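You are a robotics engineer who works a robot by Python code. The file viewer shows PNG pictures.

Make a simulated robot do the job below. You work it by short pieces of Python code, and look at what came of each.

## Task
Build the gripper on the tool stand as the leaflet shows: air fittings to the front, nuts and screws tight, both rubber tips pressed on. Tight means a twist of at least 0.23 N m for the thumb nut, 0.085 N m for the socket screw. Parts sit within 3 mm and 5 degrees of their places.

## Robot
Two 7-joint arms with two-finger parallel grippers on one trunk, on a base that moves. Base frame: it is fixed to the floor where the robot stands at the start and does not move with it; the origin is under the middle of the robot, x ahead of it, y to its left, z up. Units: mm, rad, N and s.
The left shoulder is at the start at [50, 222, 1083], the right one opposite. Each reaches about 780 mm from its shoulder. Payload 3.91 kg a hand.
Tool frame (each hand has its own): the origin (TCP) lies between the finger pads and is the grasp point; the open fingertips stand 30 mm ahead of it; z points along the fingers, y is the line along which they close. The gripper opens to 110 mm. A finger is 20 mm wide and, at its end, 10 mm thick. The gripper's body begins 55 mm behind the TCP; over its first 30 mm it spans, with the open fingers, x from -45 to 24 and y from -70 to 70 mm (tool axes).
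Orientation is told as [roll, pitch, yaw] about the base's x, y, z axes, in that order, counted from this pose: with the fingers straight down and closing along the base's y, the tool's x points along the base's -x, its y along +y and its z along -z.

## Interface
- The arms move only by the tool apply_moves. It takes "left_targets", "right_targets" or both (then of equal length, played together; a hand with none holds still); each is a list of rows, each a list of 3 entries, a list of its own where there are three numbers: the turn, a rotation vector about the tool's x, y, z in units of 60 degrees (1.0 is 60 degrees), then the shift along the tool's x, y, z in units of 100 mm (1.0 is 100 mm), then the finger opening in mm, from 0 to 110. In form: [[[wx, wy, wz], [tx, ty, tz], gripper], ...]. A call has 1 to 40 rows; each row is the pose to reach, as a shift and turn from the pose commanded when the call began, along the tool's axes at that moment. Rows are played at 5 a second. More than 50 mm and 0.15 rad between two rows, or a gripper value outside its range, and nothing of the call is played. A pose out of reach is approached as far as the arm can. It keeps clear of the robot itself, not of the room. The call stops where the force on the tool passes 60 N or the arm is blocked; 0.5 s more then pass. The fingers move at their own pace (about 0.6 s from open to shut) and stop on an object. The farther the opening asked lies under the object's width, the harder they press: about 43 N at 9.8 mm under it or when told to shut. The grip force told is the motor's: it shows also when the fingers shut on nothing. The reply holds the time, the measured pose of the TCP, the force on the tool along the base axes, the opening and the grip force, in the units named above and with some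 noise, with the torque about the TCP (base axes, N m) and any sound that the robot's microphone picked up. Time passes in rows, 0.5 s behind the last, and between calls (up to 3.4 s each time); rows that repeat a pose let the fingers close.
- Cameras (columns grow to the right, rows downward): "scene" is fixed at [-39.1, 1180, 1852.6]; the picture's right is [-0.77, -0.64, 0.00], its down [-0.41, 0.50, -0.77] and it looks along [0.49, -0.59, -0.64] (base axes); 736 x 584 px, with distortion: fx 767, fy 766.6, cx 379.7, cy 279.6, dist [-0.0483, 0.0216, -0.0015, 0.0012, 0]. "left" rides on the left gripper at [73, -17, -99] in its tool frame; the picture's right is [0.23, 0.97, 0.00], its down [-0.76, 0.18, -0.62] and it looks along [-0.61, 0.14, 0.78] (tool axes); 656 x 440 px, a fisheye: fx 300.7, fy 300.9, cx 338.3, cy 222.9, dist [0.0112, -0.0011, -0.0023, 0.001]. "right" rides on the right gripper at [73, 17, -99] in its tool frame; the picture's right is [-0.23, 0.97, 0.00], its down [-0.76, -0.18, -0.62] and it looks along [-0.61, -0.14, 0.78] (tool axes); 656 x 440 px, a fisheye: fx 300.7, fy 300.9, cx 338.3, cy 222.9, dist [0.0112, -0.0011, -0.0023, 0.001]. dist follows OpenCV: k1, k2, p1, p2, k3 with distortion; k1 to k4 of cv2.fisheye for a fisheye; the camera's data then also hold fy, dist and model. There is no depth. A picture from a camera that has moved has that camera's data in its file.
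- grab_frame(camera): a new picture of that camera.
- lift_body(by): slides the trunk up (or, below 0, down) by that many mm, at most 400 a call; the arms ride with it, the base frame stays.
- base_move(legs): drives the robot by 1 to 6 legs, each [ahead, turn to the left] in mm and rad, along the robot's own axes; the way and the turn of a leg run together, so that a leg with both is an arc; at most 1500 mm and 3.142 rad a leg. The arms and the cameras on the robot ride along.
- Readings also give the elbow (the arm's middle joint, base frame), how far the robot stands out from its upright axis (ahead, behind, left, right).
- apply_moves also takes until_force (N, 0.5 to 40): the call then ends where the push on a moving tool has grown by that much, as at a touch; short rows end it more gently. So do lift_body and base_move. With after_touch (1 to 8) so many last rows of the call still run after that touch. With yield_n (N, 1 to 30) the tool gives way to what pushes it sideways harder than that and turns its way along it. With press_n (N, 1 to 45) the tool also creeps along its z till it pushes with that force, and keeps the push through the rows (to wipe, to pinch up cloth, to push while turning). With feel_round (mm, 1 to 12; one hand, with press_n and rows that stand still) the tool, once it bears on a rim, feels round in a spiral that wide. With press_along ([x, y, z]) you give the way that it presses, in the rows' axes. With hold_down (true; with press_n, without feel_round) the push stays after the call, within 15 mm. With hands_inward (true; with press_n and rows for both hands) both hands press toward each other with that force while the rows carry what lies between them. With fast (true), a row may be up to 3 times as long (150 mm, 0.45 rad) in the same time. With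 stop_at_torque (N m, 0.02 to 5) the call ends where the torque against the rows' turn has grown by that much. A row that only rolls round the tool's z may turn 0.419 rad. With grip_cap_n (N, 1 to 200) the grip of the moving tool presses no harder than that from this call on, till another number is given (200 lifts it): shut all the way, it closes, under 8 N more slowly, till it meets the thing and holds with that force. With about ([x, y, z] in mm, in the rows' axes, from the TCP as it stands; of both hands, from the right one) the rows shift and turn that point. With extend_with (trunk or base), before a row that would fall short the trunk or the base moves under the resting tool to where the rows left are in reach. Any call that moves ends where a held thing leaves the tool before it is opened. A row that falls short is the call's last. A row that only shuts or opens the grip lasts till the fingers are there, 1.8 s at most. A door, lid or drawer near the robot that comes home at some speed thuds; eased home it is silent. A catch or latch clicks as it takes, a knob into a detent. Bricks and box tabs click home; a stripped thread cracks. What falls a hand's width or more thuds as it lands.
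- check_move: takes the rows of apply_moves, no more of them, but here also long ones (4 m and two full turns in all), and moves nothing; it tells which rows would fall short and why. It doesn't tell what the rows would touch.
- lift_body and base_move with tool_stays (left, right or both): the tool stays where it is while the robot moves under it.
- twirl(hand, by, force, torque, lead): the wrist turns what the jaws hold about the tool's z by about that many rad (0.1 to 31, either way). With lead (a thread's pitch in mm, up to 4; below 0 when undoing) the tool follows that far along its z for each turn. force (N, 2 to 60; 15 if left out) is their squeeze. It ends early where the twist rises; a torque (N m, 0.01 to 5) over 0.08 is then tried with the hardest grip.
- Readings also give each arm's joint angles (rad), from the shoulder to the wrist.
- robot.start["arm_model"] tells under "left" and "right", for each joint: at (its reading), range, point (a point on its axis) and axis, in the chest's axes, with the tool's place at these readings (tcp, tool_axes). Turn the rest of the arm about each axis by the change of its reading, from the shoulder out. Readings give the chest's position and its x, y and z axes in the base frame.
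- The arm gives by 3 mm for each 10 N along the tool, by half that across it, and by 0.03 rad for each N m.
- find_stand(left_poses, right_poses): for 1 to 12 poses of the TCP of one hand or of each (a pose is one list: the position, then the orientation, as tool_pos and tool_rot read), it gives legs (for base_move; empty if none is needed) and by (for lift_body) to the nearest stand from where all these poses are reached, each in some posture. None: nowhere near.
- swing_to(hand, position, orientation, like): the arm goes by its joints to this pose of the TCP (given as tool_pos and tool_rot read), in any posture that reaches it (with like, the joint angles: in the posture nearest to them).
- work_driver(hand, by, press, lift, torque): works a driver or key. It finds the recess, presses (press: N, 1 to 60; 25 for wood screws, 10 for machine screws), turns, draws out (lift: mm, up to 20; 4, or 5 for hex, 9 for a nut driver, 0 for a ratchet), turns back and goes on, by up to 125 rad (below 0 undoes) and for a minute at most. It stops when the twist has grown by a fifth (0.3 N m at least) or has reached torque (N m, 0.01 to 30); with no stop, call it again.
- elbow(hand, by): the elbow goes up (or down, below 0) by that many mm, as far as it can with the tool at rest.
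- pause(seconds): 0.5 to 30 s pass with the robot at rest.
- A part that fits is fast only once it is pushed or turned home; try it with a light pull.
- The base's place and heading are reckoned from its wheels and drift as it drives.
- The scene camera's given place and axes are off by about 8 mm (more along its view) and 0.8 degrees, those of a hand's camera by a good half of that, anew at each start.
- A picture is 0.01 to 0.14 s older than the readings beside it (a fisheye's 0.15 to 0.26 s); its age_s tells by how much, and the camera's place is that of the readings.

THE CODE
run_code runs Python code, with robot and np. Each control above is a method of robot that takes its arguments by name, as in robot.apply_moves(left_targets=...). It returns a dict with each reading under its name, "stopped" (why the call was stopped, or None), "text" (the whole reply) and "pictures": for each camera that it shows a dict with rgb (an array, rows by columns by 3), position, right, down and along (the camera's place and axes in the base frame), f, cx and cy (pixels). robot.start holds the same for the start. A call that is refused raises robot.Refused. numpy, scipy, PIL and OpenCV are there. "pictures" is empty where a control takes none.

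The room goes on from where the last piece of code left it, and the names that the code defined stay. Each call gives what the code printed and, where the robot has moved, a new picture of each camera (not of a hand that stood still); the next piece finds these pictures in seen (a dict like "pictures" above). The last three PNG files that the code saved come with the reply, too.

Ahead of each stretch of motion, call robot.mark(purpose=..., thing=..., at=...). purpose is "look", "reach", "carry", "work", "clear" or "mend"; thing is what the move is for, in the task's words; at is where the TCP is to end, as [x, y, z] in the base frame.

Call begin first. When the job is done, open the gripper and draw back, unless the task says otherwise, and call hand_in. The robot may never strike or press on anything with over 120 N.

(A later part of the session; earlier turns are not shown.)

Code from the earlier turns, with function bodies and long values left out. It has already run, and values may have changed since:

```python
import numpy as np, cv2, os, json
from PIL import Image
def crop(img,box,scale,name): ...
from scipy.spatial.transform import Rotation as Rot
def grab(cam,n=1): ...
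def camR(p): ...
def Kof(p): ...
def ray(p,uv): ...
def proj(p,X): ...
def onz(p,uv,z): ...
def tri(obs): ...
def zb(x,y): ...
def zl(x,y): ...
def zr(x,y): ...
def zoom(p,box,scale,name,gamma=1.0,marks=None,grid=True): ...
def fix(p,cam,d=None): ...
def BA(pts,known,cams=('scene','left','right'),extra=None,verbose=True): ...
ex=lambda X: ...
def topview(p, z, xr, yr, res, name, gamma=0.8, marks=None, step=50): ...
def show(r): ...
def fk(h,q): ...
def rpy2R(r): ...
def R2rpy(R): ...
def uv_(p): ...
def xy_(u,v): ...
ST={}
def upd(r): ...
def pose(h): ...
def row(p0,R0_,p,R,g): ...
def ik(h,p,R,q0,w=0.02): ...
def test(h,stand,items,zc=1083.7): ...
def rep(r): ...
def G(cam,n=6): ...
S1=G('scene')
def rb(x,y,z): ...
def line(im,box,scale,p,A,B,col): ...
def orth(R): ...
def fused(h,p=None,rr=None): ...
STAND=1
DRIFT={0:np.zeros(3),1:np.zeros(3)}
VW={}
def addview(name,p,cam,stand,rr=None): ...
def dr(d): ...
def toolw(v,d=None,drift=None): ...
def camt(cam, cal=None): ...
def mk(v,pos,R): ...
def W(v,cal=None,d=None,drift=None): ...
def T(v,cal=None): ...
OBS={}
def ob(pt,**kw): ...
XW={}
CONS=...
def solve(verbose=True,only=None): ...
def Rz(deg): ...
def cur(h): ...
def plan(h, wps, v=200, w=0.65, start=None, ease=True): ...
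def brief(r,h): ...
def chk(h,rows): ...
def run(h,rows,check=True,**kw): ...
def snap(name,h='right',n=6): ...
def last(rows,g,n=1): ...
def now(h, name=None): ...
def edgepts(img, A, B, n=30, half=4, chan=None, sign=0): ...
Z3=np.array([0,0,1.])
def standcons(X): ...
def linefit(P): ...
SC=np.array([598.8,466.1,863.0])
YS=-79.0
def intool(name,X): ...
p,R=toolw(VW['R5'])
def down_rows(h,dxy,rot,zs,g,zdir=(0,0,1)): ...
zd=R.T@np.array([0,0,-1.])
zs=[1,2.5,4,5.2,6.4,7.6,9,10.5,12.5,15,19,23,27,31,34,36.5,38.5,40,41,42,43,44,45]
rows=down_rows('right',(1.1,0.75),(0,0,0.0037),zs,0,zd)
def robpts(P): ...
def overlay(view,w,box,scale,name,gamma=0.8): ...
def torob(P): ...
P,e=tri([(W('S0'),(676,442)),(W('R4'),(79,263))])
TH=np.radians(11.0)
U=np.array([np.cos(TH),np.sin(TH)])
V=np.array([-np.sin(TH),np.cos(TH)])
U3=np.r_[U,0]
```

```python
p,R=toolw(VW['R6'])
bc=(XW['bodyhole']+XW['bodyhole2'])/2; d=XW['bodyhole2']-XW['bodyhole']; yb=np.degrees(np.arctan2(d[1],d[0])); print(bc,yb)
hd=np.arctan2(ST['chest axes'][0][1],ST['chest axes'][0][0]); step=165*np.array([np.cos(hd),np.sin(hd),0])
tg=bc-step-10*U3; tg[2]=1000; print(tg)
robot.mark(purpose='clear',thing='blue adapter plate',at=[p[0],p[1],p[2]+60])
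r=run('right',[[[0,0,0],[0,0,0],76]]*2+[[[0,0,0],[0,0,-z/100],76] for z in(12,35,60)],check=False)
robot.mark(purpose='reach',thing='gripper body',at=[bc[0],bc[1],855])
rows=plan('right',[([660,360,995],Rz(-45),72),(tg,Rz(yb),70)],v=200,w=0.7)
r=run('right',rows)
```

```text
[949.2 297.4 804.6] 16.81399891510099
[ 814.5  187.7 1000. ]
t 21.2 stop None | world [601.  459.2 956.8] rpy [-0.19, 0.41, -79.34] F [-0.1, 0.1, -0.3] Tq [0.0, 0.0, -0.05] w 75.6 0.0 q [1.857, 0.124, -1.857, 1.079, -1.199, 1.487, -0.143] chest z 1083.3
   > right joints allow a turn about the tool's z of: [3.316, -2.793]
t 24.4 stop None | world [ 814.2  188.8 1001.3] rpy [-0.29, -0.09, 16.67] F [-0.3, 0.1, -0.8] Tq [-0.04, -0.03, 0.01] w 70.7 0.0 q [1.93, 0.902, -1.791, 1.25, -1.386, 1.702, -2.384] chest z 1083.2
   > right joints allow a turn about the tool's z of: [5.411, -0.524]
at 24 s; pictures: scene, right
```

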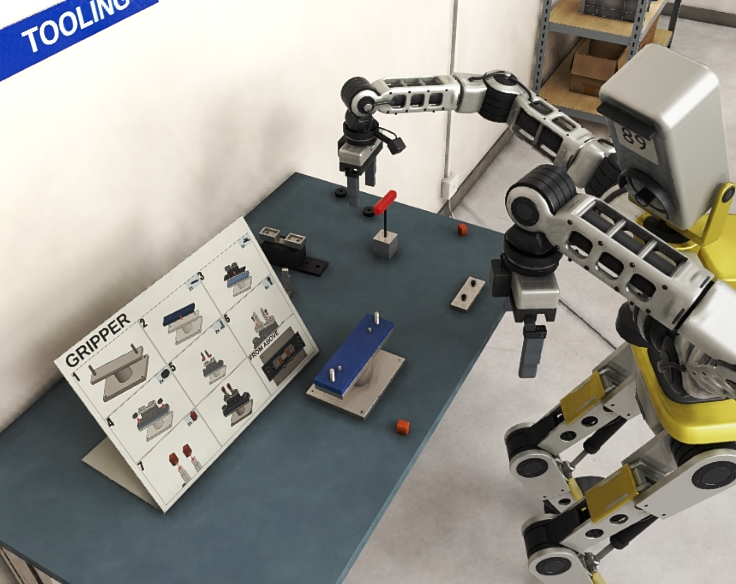

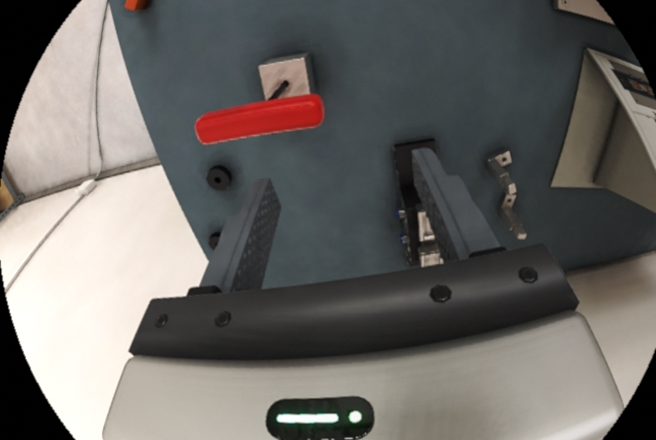

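```python
v=snap('R7'); S3=G('scene')
r=robot.base_move(legs=[[165,0]]); brief(r,'right'); print(r['robot x, y, heading'])
DRIFT[2]=DRIFT[1].copy(); STAND=2
v=snap('R8'); v=snap('L2','left')
```

```text
t 30.1 stop stopped in leg 1: the robot was blocked (the scanner: something stands in the base's way); the commanded pose is now the measured one | world [ 928.1  284.3 1000.6] rpy [-0.35, -0.22, 16.49] F [0.3, 0.6, -0.1] Tq [0.01, -0.01, -0.01] w 70.7 0.0 q [1.93, 0.902, -1.792, 1.25, -1.386, 1.702, -2.382] chest z 1083.7
   > stops so far: 1
   > stopped in leg 1: the robot was blocked (the scanner: something stands in the base's way); the commanded pose is now the measured one
[296.9, 226.5, 0.714]
at 30 s; pictures: scene, right, left
```

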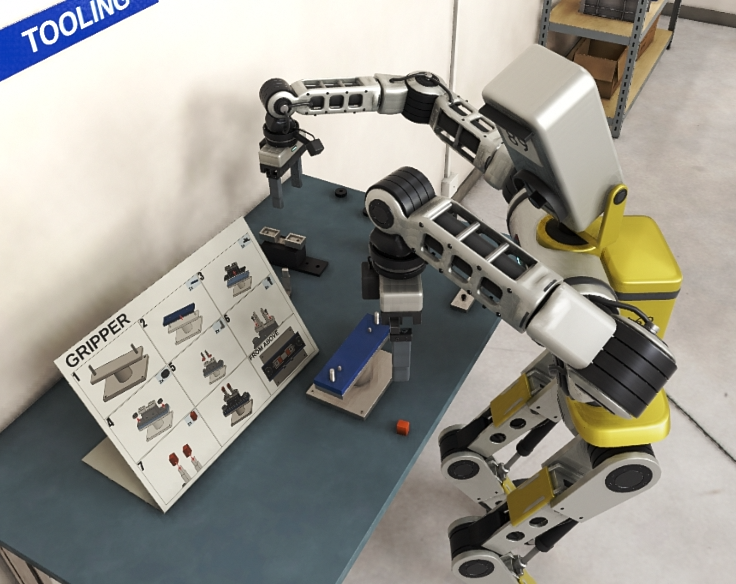

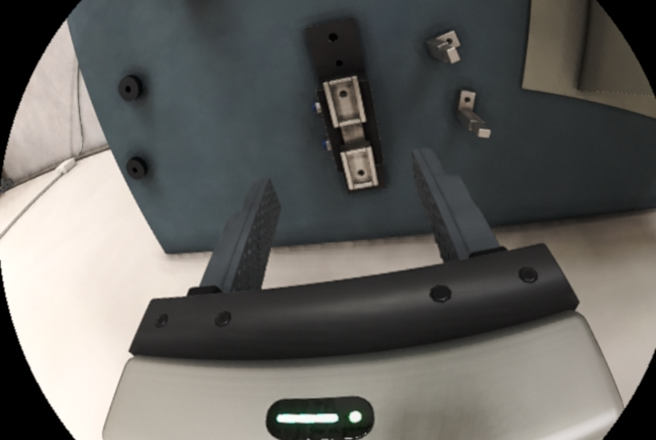

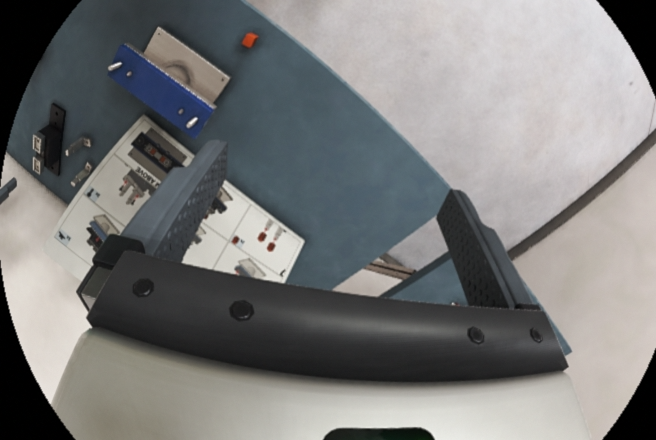

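```python
def marks(vn,names): 
    w=W(vn); m={n:proj(w,XW[n]) for n in names}; print(vn,{n:x.round(1).tolist() for n,x in m.items()}); return list(m.values())
m=marks('R8',['bodyhole','bodypin','pock1','pock2','f1top','f1hole','f2top','f2hole','nutfar','backcorner','flc1'])
zoom(VW['R8'],(290,10,400,200),6.5,'a.png',0.55,m)
zoom(VW['R8'],(415,20,505,145),9,'b.png',0.7,m)
zoom(VW['R8'],(100,60,200,265),6,'c.png',0.55,m)
```

```text
R8 {'bodyhole': [335.1, 39.6], 'bodypin': [341.5, 65.8], 'pock1': [346.9, 95.4], 'pock2': [363.9, 173.6], 'f1top': [454.7, 58.5], 'f1hole': [450.5, 44.0], 'f2top': [485.3, 135.0], 'f2hole': [468.2, 102.3], 'nutfar': [137.1, 170.4], 'backcorner': [167.5, 253.8], 'flc1': [357.4, 18.5]}
at 30 s; pictures: a.png, b.png, c.png
```

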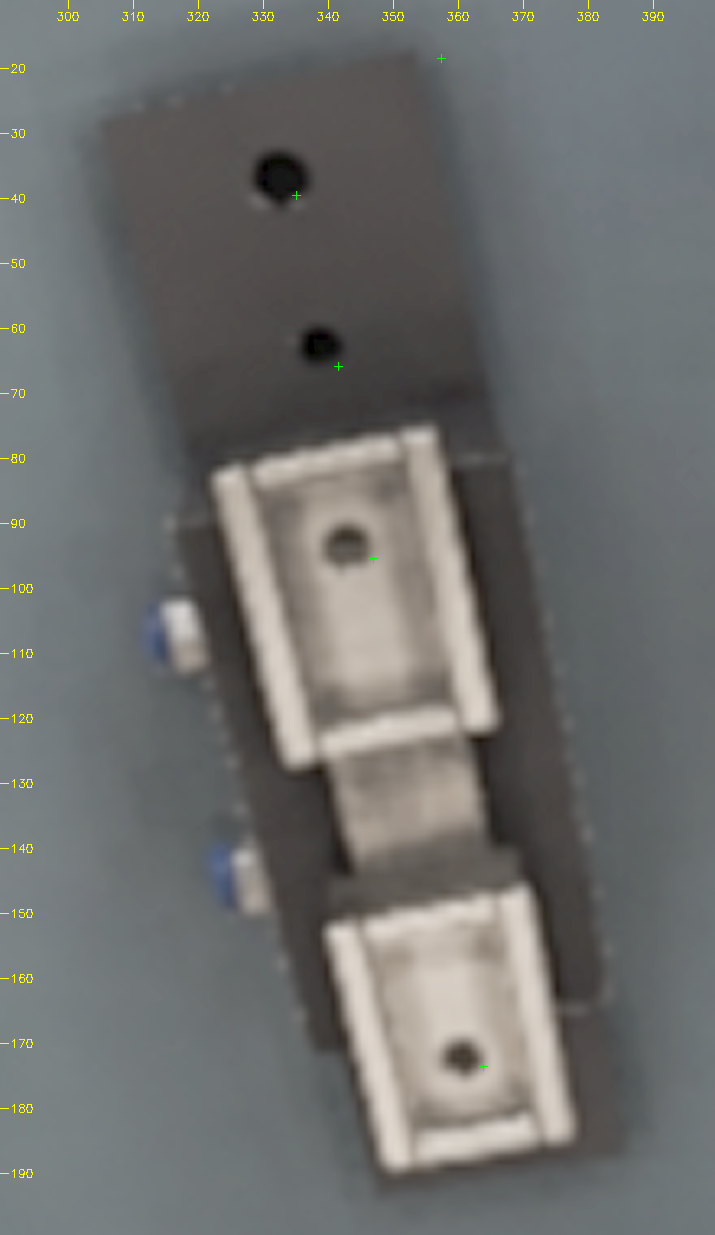

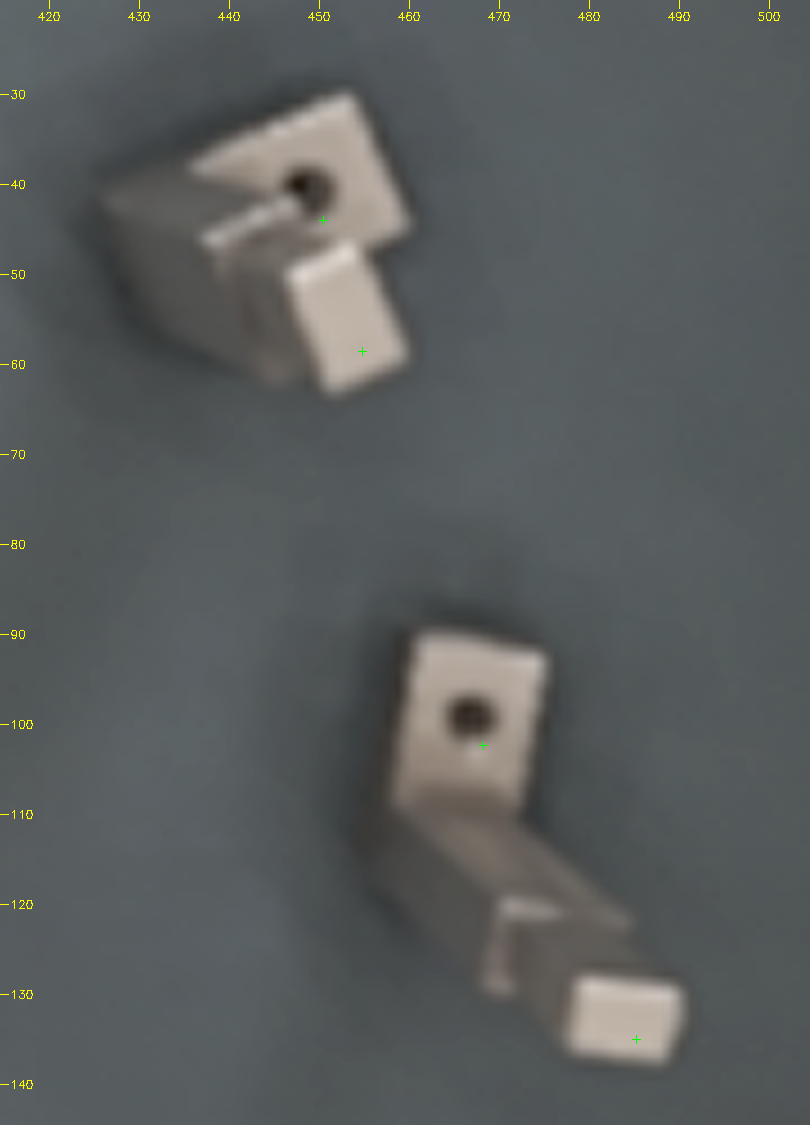

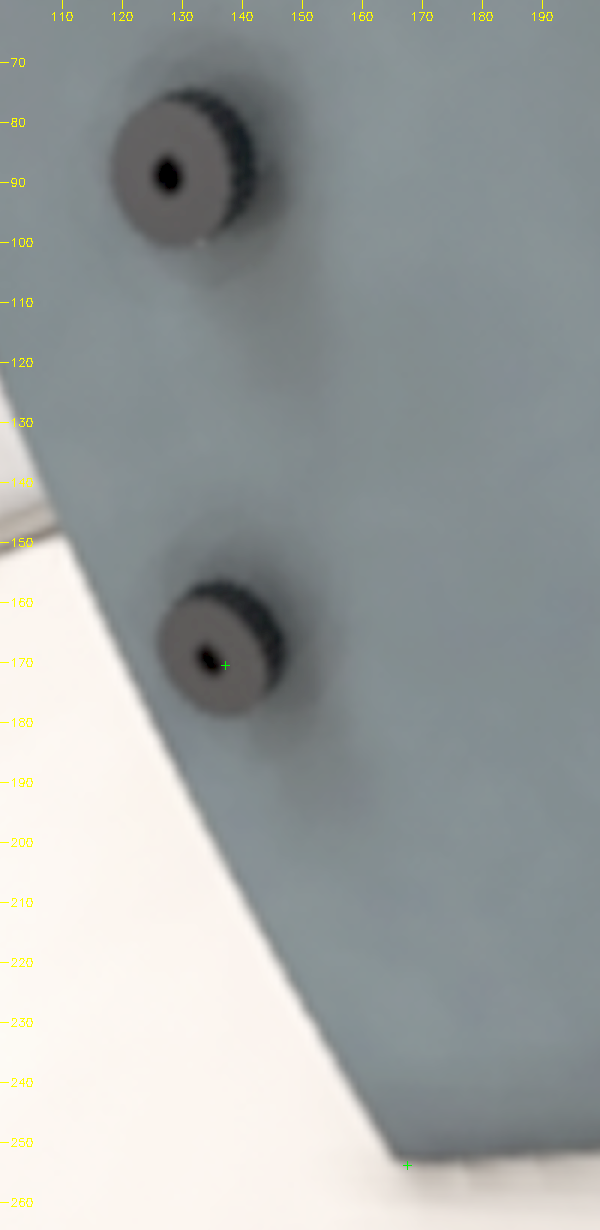

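```python
m=marks('L2',['studLtop','studRtop','bolt1','bolt2','basecorner','leafcorner','f1top','f2top','f1hole','f2hole','bodyhole'])
zoom(VW['L2'],(25,15,270,195),5.5,'a.png',0.75,m)
m=marks('R7',['keyhole','kb1','kb2','f1top','f1hole','f2top','f2hole','flc1','bolt3','leafcorner'])
zoom(VW['R7'],(185,45,345,200),7,'b.png',0.7,m)
zoom(VW['R7'],(380,130,540,275),8,'c.png',0.6,m)
```

```text
L2 {'studLtop': [188.9, 127.8], 'studRtop': [110.6, 70.3], 'bolt1': [159.0, 36.0], 'bolt2': [222.6, 82.3], 'basecorner': [158.3, 28.6], 'leafcorner': [143.9, 115.9], 'f1top': [67.3, 154.3], 'f2top': [73.4, 185.1], 'f1hole': [87.4, 144.0], 'f2hole': [88.6, 168.6], 'bodyhole': [57.0, 115.0]}
R7 {'keyhole': [284.4, 82.3], 'kb1': [304.6, 54.9], 'kb2': [257.0, 63.6], 'f1top': [510.8, 188.7], 'f1hole': [503.0, 159.1], 'f2top': [520.9, 235.7], 'f2hole': [508.1, 200.3], 'flc1': [435.0, 138.4], 'bolt3': [564.3, 1.4], 'leafcorner': [585.6, 47.4]}
at 30 s; pictures: a.png, b.png, c.png
```

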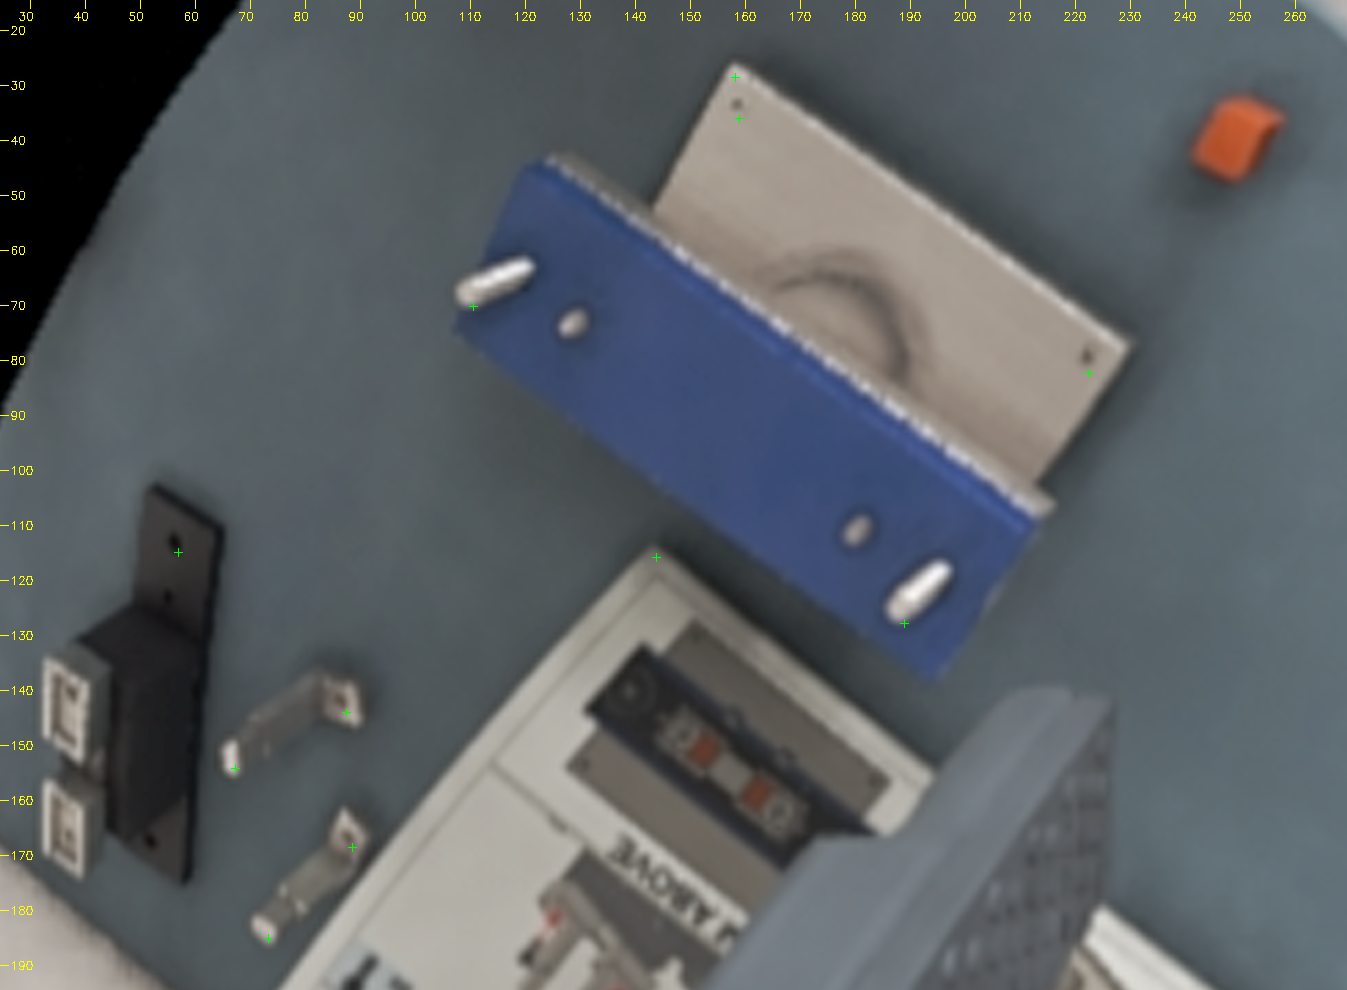

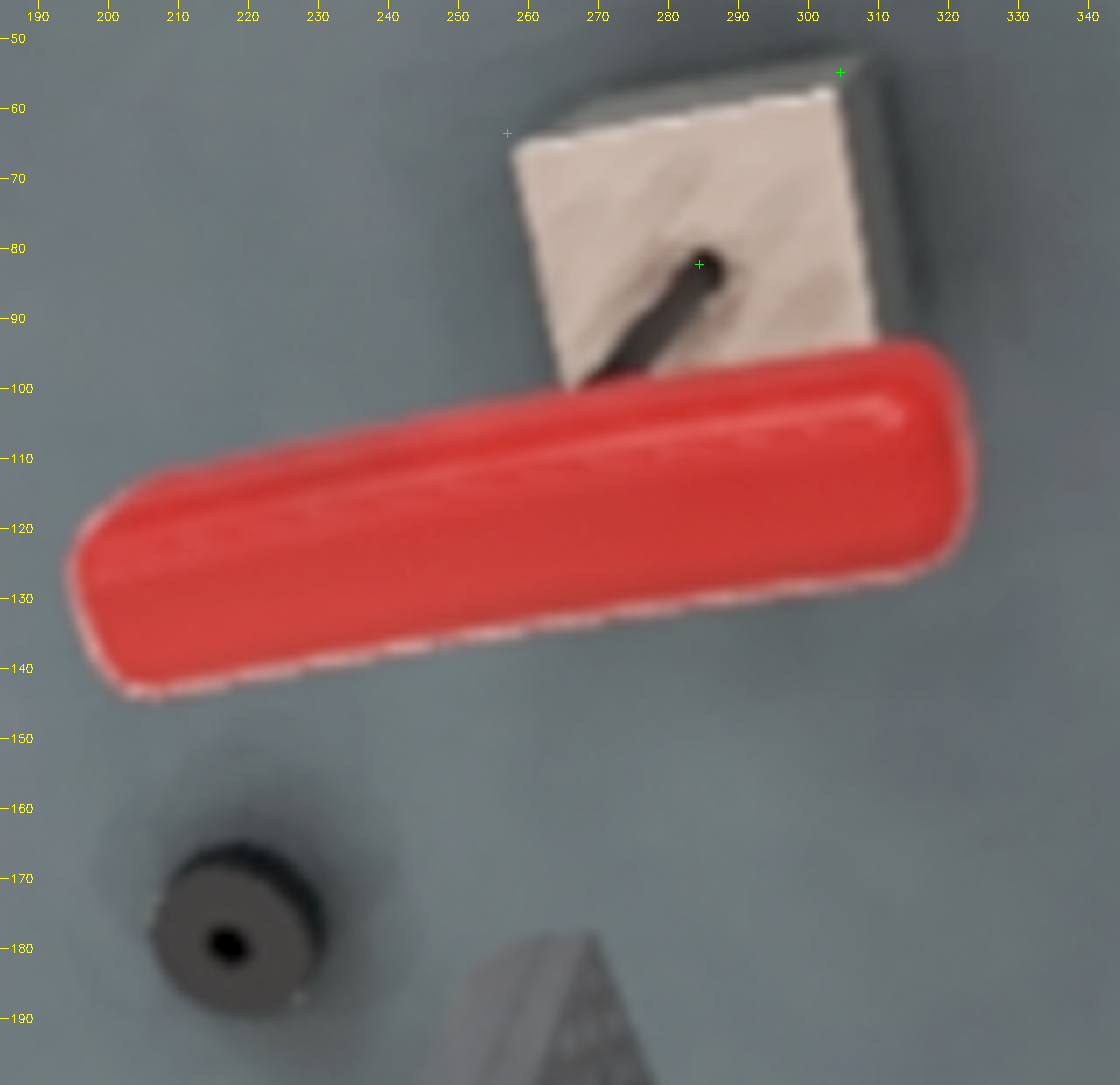

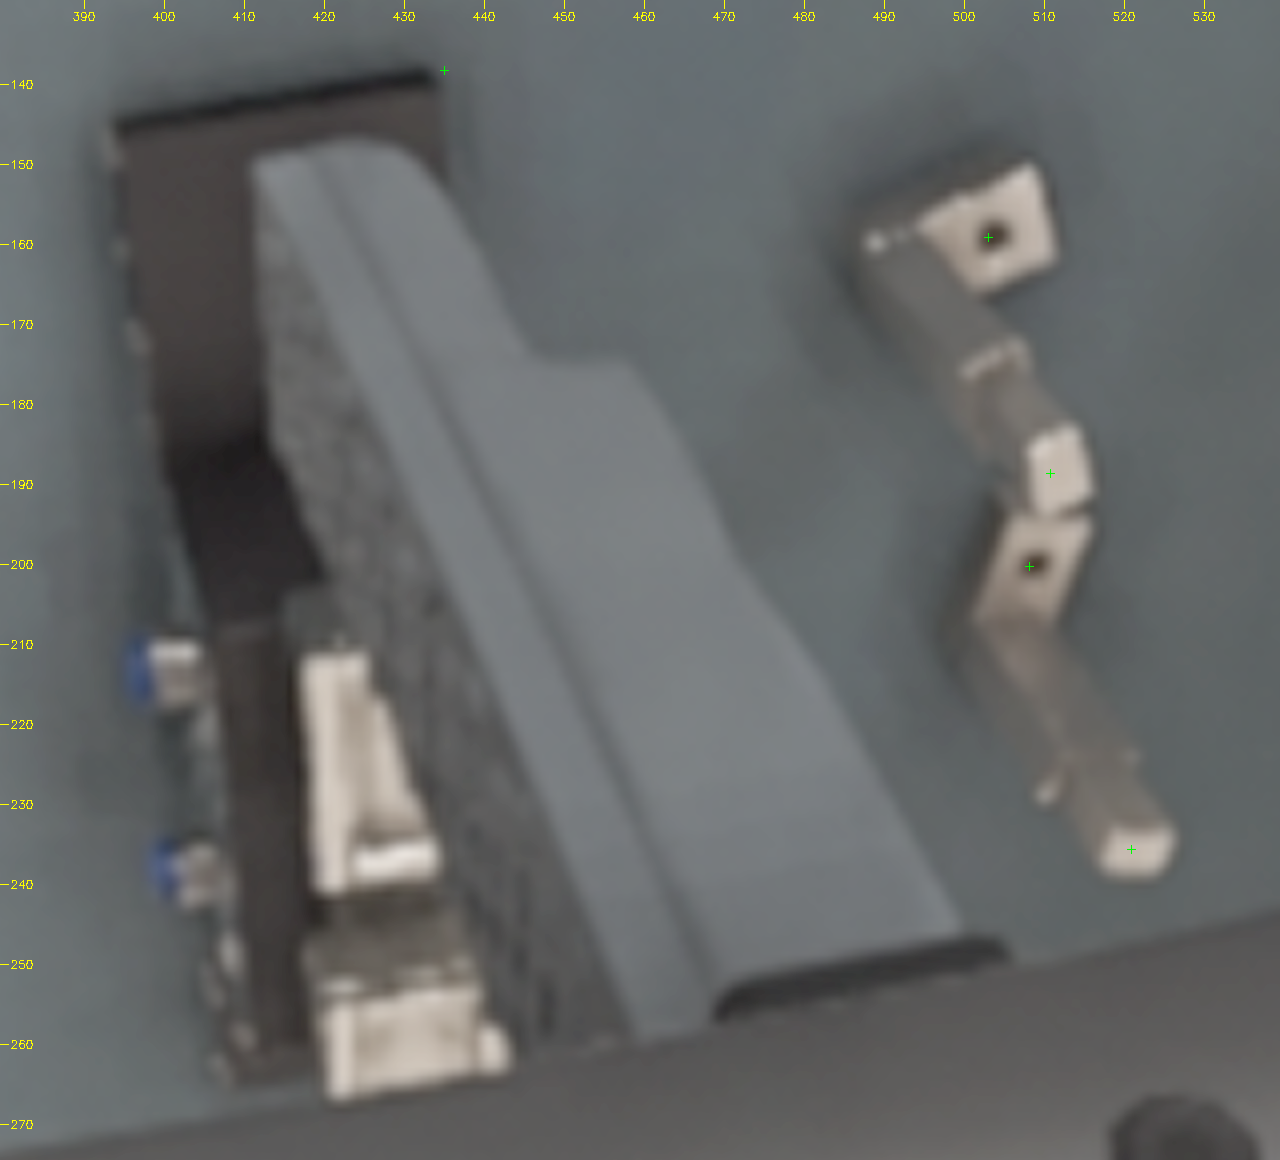

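```python
ob('bodyhole',R8=(332.8,37.0),L2=(56.2,113));ob('bodypin',R8=(338.9,62.6),L2=(55,123));ob('pock1',R8=(342.8,93.7));ob('pock2',R8=(360.5,172.2));ob('bodyhole2',L2=(51.8,167.5))
ob('f1top',R8=(453,55),R7=(512,188.3),L2=(66.5,152.5));ob('f1hole',R8=(448.8,40.8),R7=(503.7,158.9),L2=(86.5,141.9));ob('f2top',R8=(484,132.8),R7=(521.8,235.9),L2=(72.5,183.2));ob('f2hole',R8=(466.9,99.2),R7=(508.9,199.9),L2=(87.9,166.8))
ob('nutfar',R8=(134.5,169.6));ob('nutnear',R8=(127.6,88.7),R7=(217.2,179.6),S0=(368.8,209.6));ob('backcorner',R8=(165.5,253.2))
ob('studLtop',L2=(188.2,125.2));ob('studRtop',L2=(109.8,68));ob('bolt1',L2=(158.6,33.4));ob('bolt2',L2=(222.2,79.4));ob('leafcorner',L2=(143.5,113.7))
ob('keyhole',R7=(285.2,83));ob('fit1',R8=(313,107),R7=(396.7,213.5));ob('fit2',R8=(323.3,144.2),R7=(399.5,238))
ob('jawA',R8=(322.2,82),R7=(417.3,211.3),R5=(583,299.3),R4=(604.5,277.4));ob('jawB',R8=(339.5,151.8),R5=(617,285.2),R4=(634.2,264.6))
del OBS['flc1']; del OBS['kb1'],OBS['kb2'],OBS['kb3']
CONS.append(lambda X:[(X['nutfar'][2]-X['nutnear'][2])/.3,(np.linalg.norm(X['bodyhole']-X['bodyhole2'])-160)/.3,(X['jawA'][2]-X['jawB'][2])/.3])
solve(only=['studRtop','studLtop','bodyhole','bodyhole2','bodypin','pock1','pock2','f1top','f1hole','f2top','f2hole','nutfar','nutnear','fit1','fit2','jawA','keyhole','backcorner','tablecorner'])
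bc=(XW['pock1']+XW['pock2'])/2; d=XW['pock2']-XW['pock1']; d2=XW['bodyhole2']-XW['bodyhole']; print(bc,(XW['bodyhole']+XW['bodyhole2'])/2,np.degrees(np.arctan2(d[1],d[0])),np.degrees(np.arctan2(d2[1],d2[0])),np.linalg.norm(d))
bu=d2/np.linalg.norm(d2); bv=np.cross(Z3,bu); Bm=np.array([bu,bv,Z3]); b0=np.r_[bc[:2],0]
for n in('bodyhole','bodyhole2','bodypin','pock1','pock2','fit1','fit2','jawA','jawB'): print(n,Bm@(XW[n]-b0))
w=W('R8')
for z in(846,850,854): print(z,[Bm@(onz(w,uv,z)-b0) for uv in[(316,89.5),(368,79.5),(383.3,163),(337.5,171)]])
print([Bm@(onz(w,uv,XW['jawA'][2])-b0) for uv in[(322.2,82),(356.5,74.8),(366,121.3),(334,128.3),(339.5,151.8),(371,145),(378,185),(349,190)]])
print('flange',[Bm@(onz(w,uv,XW['bodyhole'][2])-b0) for uv in[(305,27.5),(353.5,17)]])
print(tri([(W('R8'),(368,79.5)),(W('R5'),(587,267)),(W('R4'),(608.5,247))]))
```

```text
cost 49.9 268
scene [-0.46, 0.22, 0.53] [ 1.6 -0.5 -1.7] 
left [0.04, 0.16, -0.02] [-1.3 -1.6  5.3] [ 70.9 -17.8 -93.5]
right [0.1, 0.21, -0.68] [-2.4  0.3 -1.5] [  74.4   14.8 -100. ]
drift {1: [2.8723, 3.0313, 0.0011], 2: [5.0384, 5.9661, 0.0018]}
tablecorner [ 537.2 -103.   796.6] {}
studRtop [614.3 387.7 898.6] {'S0': [-0.0, 1.0]}
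keyhole [795.4 138.2 842.1] {}
nutfar [1018.    31.6  812.1] {}
backcorner [1180.9   21.3  796.6] {}
bodyhole [872.  274.5 805.2] {}
f1top [870.  370.6 859.5] {}
f1hole [860.5 383.4 806.9] {}
f2top [932.5 415.9 859.5] {}
f2hole [916.3 415.  806.9] {}
pock1 [913.2 286.6 863.3] {}
studLtop [584.2 544.8 898.5] {}
bodypin [897.  282.1 805.2] {}
bodyhole2 [1025.2  320.6  805.2] {}
pock2 [983.6 307.9 863.3] {}
nutnear [914.2  50.5 812.2] {}
fit1 [937.  261.  827.3] {}
fit2 [975.5 272.4 825.4] {}
jawA [904.  270.2 867. ] {}
tool [('L0', [0.8, -0.2]), ('L0', [0.4, -0.3]), ('L0', [-0.6, 0.3]), ('R1', [0.0, -1.5]), ('R1', [0.8, 1.3]), ('R1', [-0.4, -1.0]), ('R1', [-0.6, 0.4]), ('R2', [0.4, -0.8]), ('R2', [1.1, 1.4]), ('R2', [-0.8, -0.5]), ('R2', [-0.1, 1.5])]
[948.4 297.2 863.3] [948.6 297.6 805.2] 16.792405192823697 16.778417502380314 73.5207839675079
bodyhole [-79.7   0.2 805.2]
bodyhole2 [ 80.3   0.2 805.2]
bodypin [-53.6   0.3 805.2]
pock1 [-36.8  -0.  863.3]
pock2 [ 36.8   0.  863.3]
fit1 [-21.3 -31.4 827.3]
fit2 [ 18.8 -31.6 825.4]
jawA [-50.3 -13.1 867. ]
jawB [ 11.9 -13.3 867.1]
846 [array([-41.1, -22. , 846. ]), array([-40.3,  22.3, 846. ]), array([ 41.1,  22.4, 846. ]), array([ 40.7, -22.1, 846. ])]
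850 [array([-41.9, -21.5, 850. ]), array([-41.2,  22.1, 850. ]), array([ 39. ,  22.2, 850. ]), array([ 38.5, -21.5, 850. ])]
854 [array([-42.8, -21. , 854. ]), array([-42.1,  22. , 854. ]), array([ 36.8,  22.1, 854. ]), array([ 36.4, -21. , 854. ])]
[array([-50.3, -13.1, 867. ]), array([-50.3,  13.6, 867. ]), array([-11. ,  13.5, 867. ]), array([-10.4, -13.1, 867. ]), array([ 11.5, -13.5, 867. ]), array([ 10.8,  13.8, 867. ]), array([ 51.3,  13.6, 867. ]), array([ 51.1, -13.4, 867. ])]
flange [array([-94.8, -22.3, 805.2]), array([-94.5,  22.9, 805.2])]
(array([903.2, 306.6, 844.8]), [array([-0.5, -0.4]), array([0.2, 0.3]), array([ 0.1, -0.5])])
at 30 s; pictures: none, as the robot has not moved
```

```python
p,R=toolw(VW['R8']); g=np.array([948.5,297.4,846]); yb=16.8
robot.mark(purpose='reach',thing='gripper body',at=g.tolist())
rows=plan('right',[(g+[0,0,70],Rz(yb),70),(g,Rz(yb),70)],v=150,start=(p,R))
rows+=last(rows,70)+last(rows,0)
r=run('right',rows)
v=snap('R9')
zoom(v,(200,0,520,300),4,'a.png',0.55)
```

```text
t 32.7 stop None | world [949.6 298.3 845.7] rpy [0.12, 0.14, 16.9] F [0.0, -0.4, 0.1] Tq [0.03, 0.0, -0.01] w 45.7 42.6 q [1.611, 0.86, -1.819, 1.162, -1.456, 1.384, -2.438] chest z 1083.7
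   > left_mean force: [0.36, 0.01, -0.17]
   > right_mean force: [-0.04, -0.14, 0.01]
   > right joints allow a turn about the tool's z of: [5.411, -0.524]
   > stops so far: 1
at 33 s; pictures: scene, right, a.png
```

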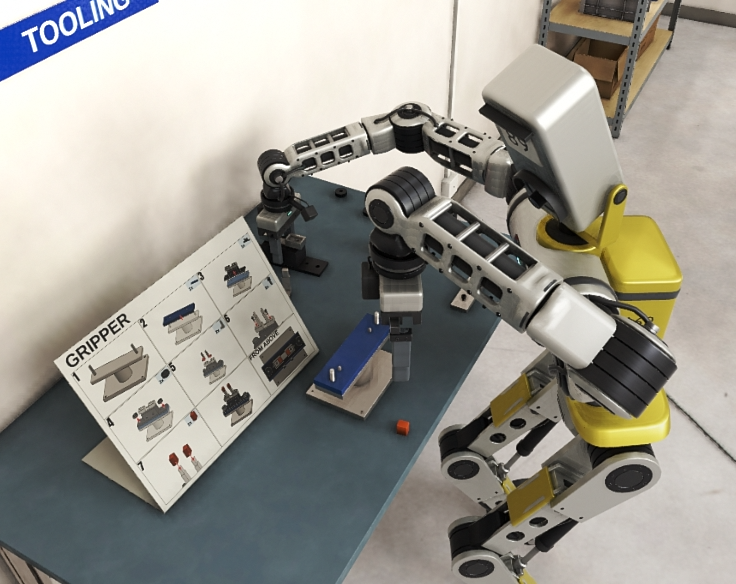

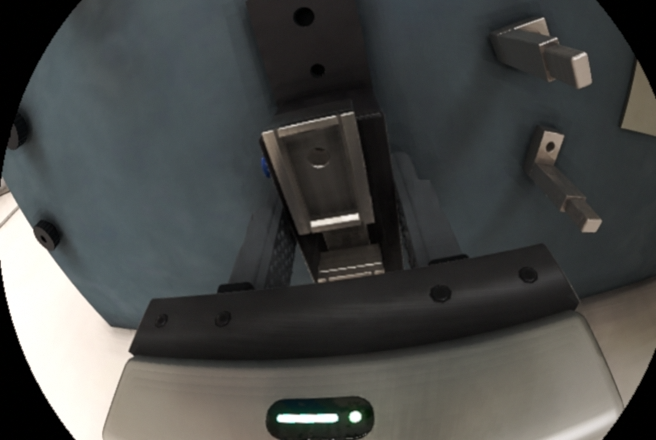

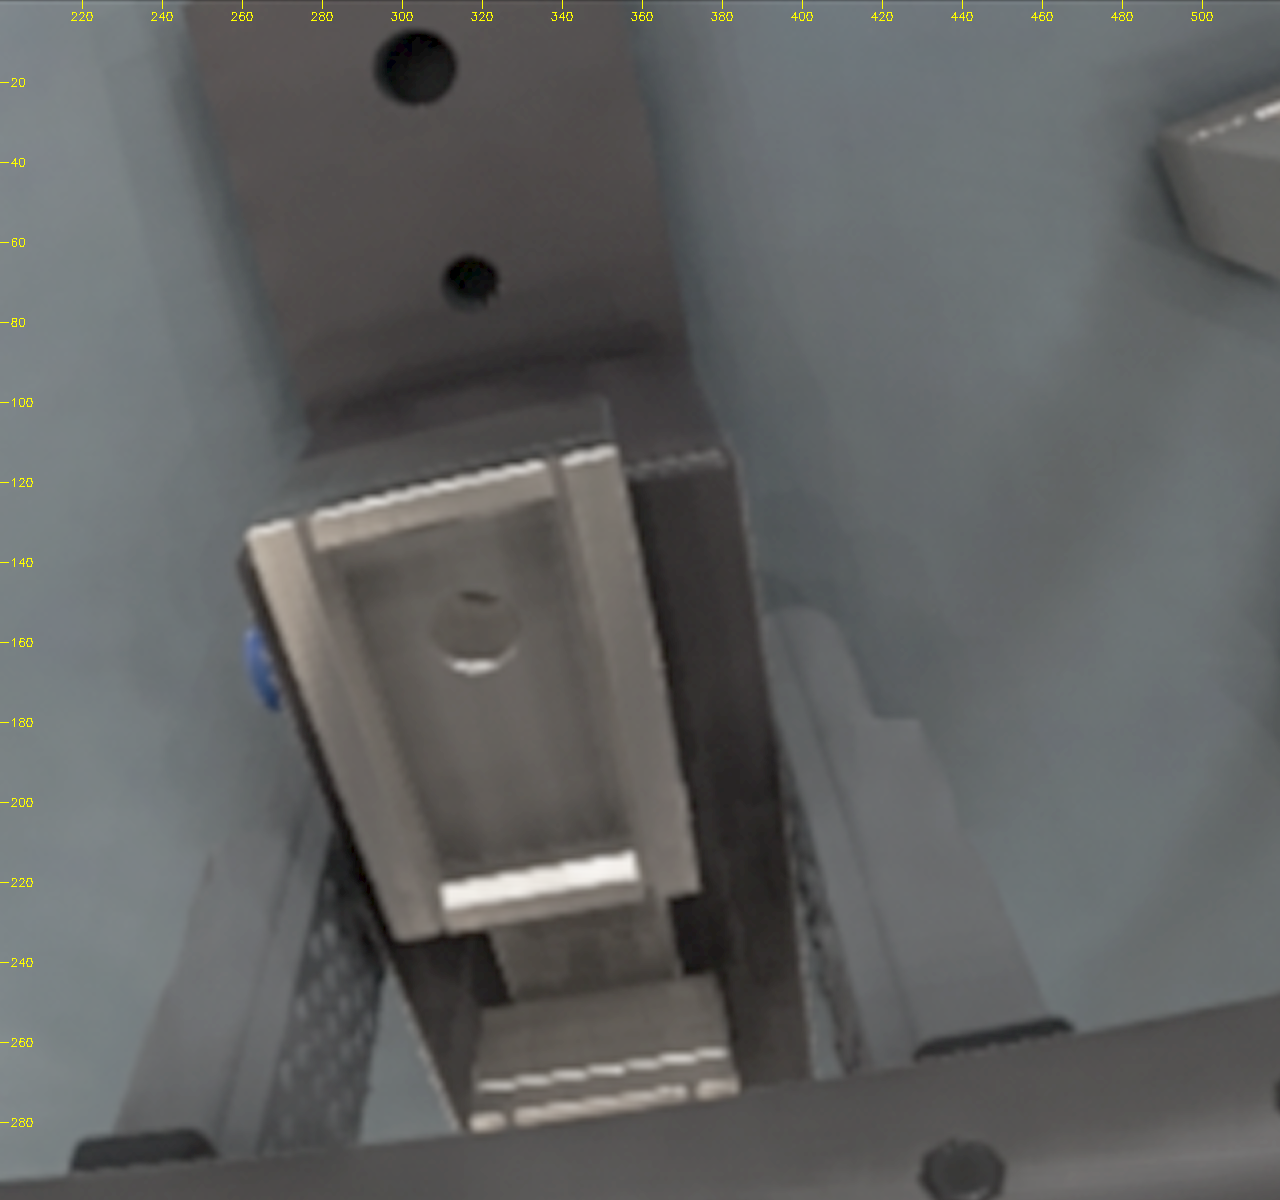

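```python
m=marks('R9',['f1top','f2top','f2hole','nutfar','backcorner','bodyhole','bodypin','pock1'])
zoom(v,(480,5,610,105),9,'a.png',0.7,m)
zoom(v,(510,115,620,245),8,'b.png',0.7,m)
zoom(v,(0,200,130,335),7,'c.png',0.6,m)
```

```text
R9 {'f1top': [578.8, 67.2], 'f2top': [590.1, 223.2], 'f2hole': [548.3, 144.2], 'nutfar': [42.2, 237.8], 'backcorner': [109.6, 325.2], 'bodyhole': [300.8, 14.5], 'bodypin': [315.1, 68.6], 'pock1': [313.6, 153.8]}
at 33 s; pictures: a.png, b.png, c.png
```

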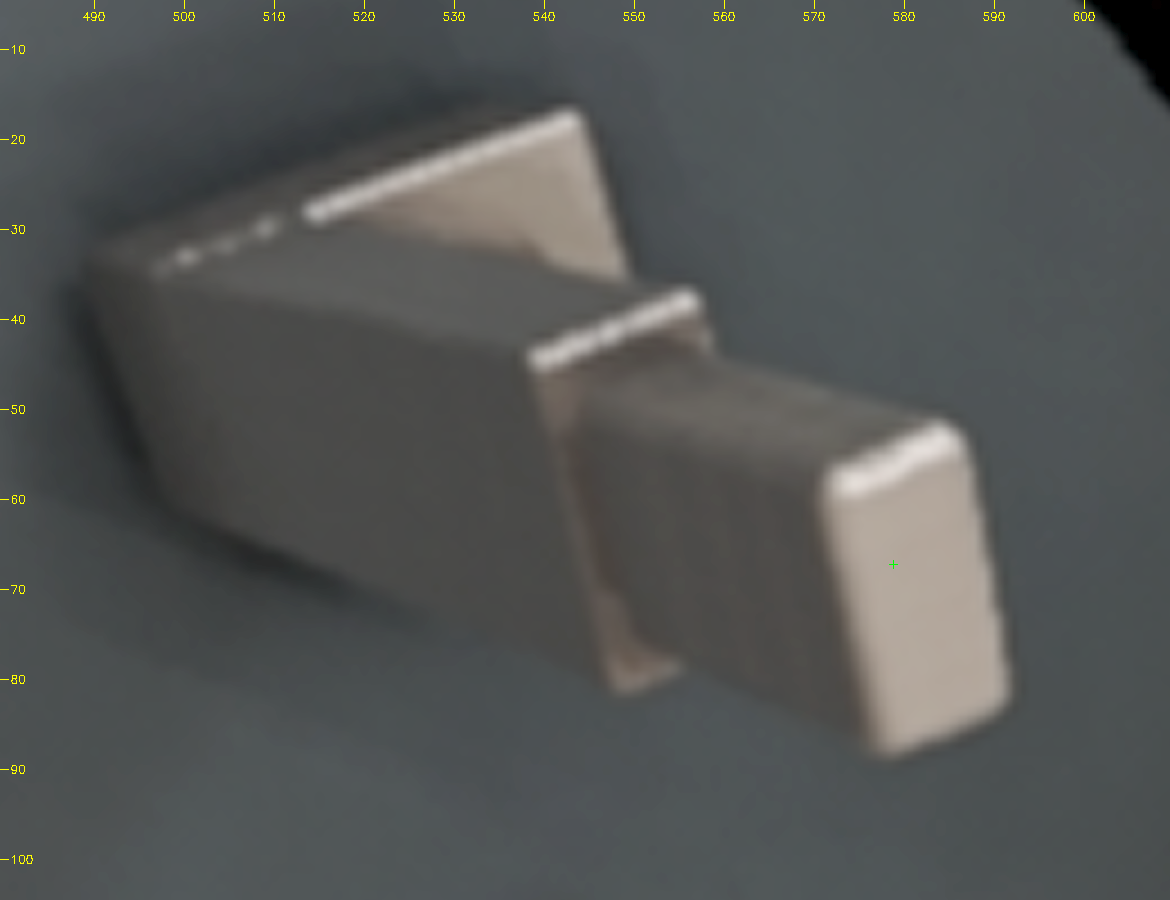

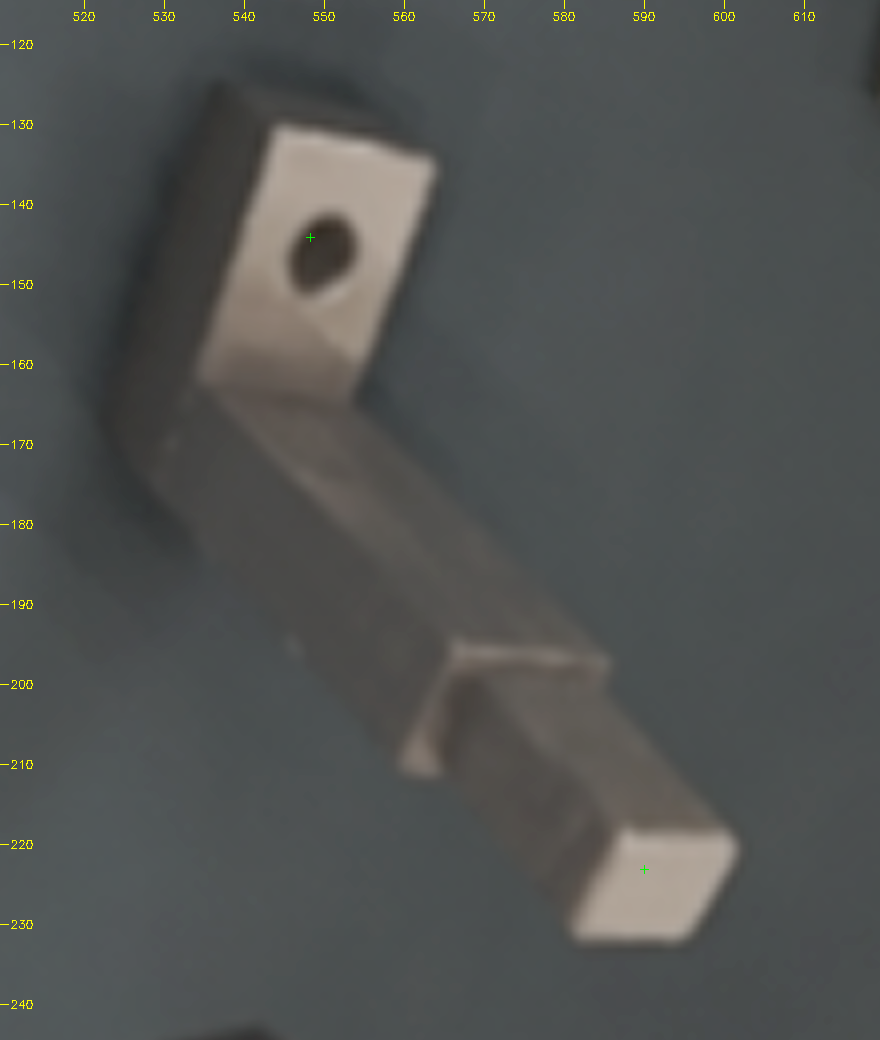

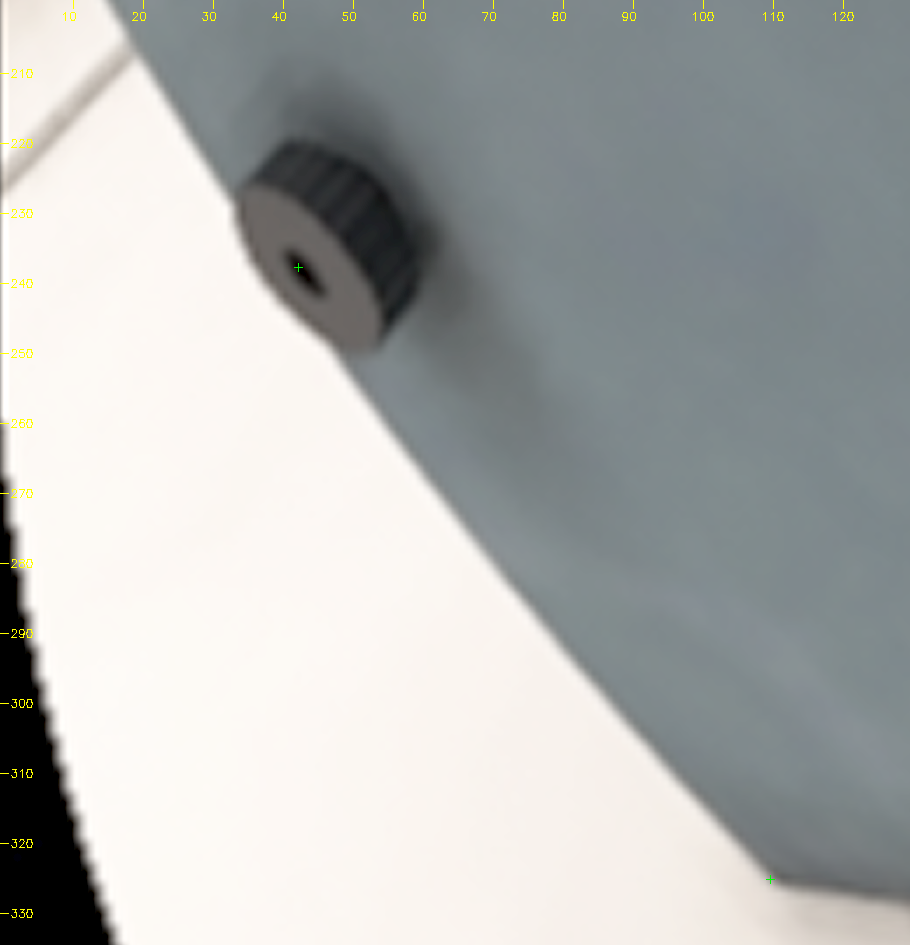

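```python
ob('f1top',R9=(581.7,70));ob('f2top',R9=(591.3,225.2));ob('f2hole',R9=(550,146.3));ob('nutfar',R9=(43.3,238.5));ob('backcorner',R9=(110.3,325.3))
solve(only=['f1top','f2top','nutfar','studLtop','studRtop'])
p,R=toolw(VW['R9']); t=T('R9'); zf=p[2]-XW['bodyhole'][2]; zp=p[2]-XW['pock1'][2]
print(p,'hole',onz(t,(303.5,16.3),zf),'pin',onz(t,(317.3,69.7),zf),'pock',onz(t,(318.3,157.5),zp))
print('jaw',[onz(t,uv,p[2]-867) for uv in[(260.5,131.5),(354,110.5),(374.3,222.5),(299,235)]])
from scipy.spatial import cKDTree
def boxpts(lo,hi,s=8):
    g=[np.linspace(a,b,max(2,int((b-a)/s)+1)) for a,b in zip(lo,hi)]; P=np.array(np.meshgrid(*g)).reshape(3,-1).T
    return P[np.any((np.abs(P-lo)<1e-6)|(np.abs(P-hi)<1e-6),1)]
def quad(A,B,C,D,n=60):
    s=np.linspace(0,1,n)[:,None,None];t=np.linspace(0,1,n)[None,:,None]
    return ((1-s)*((1-t)*A+t*B)+s*((1-t)*D+t*C)).reshape(-1,3)
Sw=W('S0'); LB=XW['leafcorner']; LBl=onz(Sw,(164.5,513),LB[2]); LT,e=tri([(Sw,(243,216)),(W('R0'),(644.5,312))]); LTl=LT+(LBl-LB); LS=onz(W('R8'),(522.5,89),797); print(LB,LBl,LT,LS,uv_(LS))
def place(P,c,yaw): return P@Rot.from_euler('z',yaw,degrees=True).as_matrix().T+np.array([c[0],c[1],0])
OB={'leaflet':np.r_[quad(LB,LBl,LTl,LT),quad(LS,LS+LBl-LB,LBl,LB,40),quad(LS,LS+LBl-LB,LTl,LT,40)],
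    'key':place(np.r_[boxpts([-10,-42,910],[10,42,935],5),boxpts([-20,-20,797],[20,20,842]),boxpts([-2,-2,842],[2,2,910])],XW['keyhole'],11),
    'f1':place(boxpts([-10,-10,797],[10,10,860],4),XW['f1top'],0),'f2':place(boxpts([-10,-10,797],[10,10,860],4),XW['f2top'],0),
    'stand':place(np.r_[boxpts([-28,-96,850],[28,96,875],5),boxpts([-4,76,875],[4,84,899],3),boxpts([-4,-84,875],[4,-76,899],3)],SC,11)}
def handpts(g,extra=None):
    P=[boxpts([-45,-70,-130],[28,70,-55]),boxpts([55,-5,-125],[95,38,-80]),boxpts([-45,-45,-230],[45,45,-130],12),
       boxpts([-10,g/2,-55],[10,g/2+15,10],4),boxpts([-10,-g/2-15,-55],[10,-g/2,10],4),boxpts([-10,g/2,10],[10,g/2+10,30],4),boxpts([-10,-g/2-10,10],[10,-g/2,30],4)]
    if extra is not None: P.append(extra)
    return np.concatenate(P)
def clear(rows,start,extra=None,g=None,names=None):
    p0,R0_=start; out={}
    for n in (names or OB):
        tr=cKDTree(OB[n]); best=(1e9,0)
        for i,(w_,t_,g_) in enumerate(rows):
            Rr=R0_@Rot.from_rotvec(np.array(w_)*np.radians(60)).as_matrix(); pp=p0+R0_@np.array(t_)*100
            dd=tr.query(handpts(g_ if g is None else g,extra)@Rr.T+pp)[0].min()
            if dd<best[0]: best=(round(dd),i)
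        out[n]=best
    print('clearance',len(rows),out)
bodyP=np.r_[boxpts([-95,-23,40],[95,23,49],5),boxpts([-51,-32,-22],[51,23,40])]
SC=np.r_[((XW['studLtop']+XW['studRtop'])/2)[:2],862.5]; print(SC)
tg=SC.copy(); tg[2]=952
rows=plan('right',[(p+[-5,0,70],Rz(15),0),([770,315,970],Rz(-18),0),([645,410,972],Rz(-63),0),(tg+[3,-5,12],Rz(YS),0),(tg,Rz(YS),0)],v=190,start=(p,R))
clear(rows,(p,R),bodyP,46); print(chk('right',rows))
```

```text
cost 52.2 278
scene [-0.47, 0.19, 0.55] [ 2.2 -0.8 -1.6] 
left [0.0, 0.16, -0.03] [-1.3 -1.6  5.3] [ 70.9 -17.8 -93.4]
right [0.06, 0.23, -0.67] [-2.5  0.2 -1.6] [ 74.6  14.8 -99.9]
drift {1: [3.0493, 3.0806, 0.0013], 2: [4.9242, 5.614, 0.002]}
studRtop [614.5 387.8 898.7] {'S0': [-0.0, 1.0]}
nutfar [1018.7   31.7  811.8] {}
f1top [870.  370.8 859.9] {}
f2top [932.6 416.  859.8] {}
studLtop [584.4 544.9 898.6] {}
tool [('L0', [0.7, -0.2]), ('L0', [0.3, -0.3]), ('L0', [-0.7, 0.2]), ('R1', [0.0, -1.4]), ('R1', [0.8, 1.4]), ('R1', [-0.4, -0.9]), ('R1', [-0.7, 0.5]), ('R2', [0.4, -0.7]), ('R2', [1.1, 1.4]), ('R2', [-0.8, -0.4]), ('R2', [-0.1, 1.5])]
[948.9 298.1 845.1] hole [79.7  0.1 39.6] pin [54.1  0.  39.6] pock [ 37.    0.  -18.5]
jaw [array([ 50.4, -13.1, -21.9]), array([ 50.2,  13.4, -21.9]), array([ 11.6,  12.8, -21.9]), array([ 11.6, -13.3, -21.9])]
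[700.5 457.3 802.2] [648.5 874.7 802.2] [ 848.2  474.5 1061.3] [892.2 485.1 797. ] [460.7 509.6]
[599.4 466.3 862.5]
clearance 18 {'leaflet': (92, 5), 'key': (82, 8), 'f1': (51, 3), 'f2': (65, 0), 'stand': (4, 17)}
every row is in reach
at 33 s; pictures: scene
```

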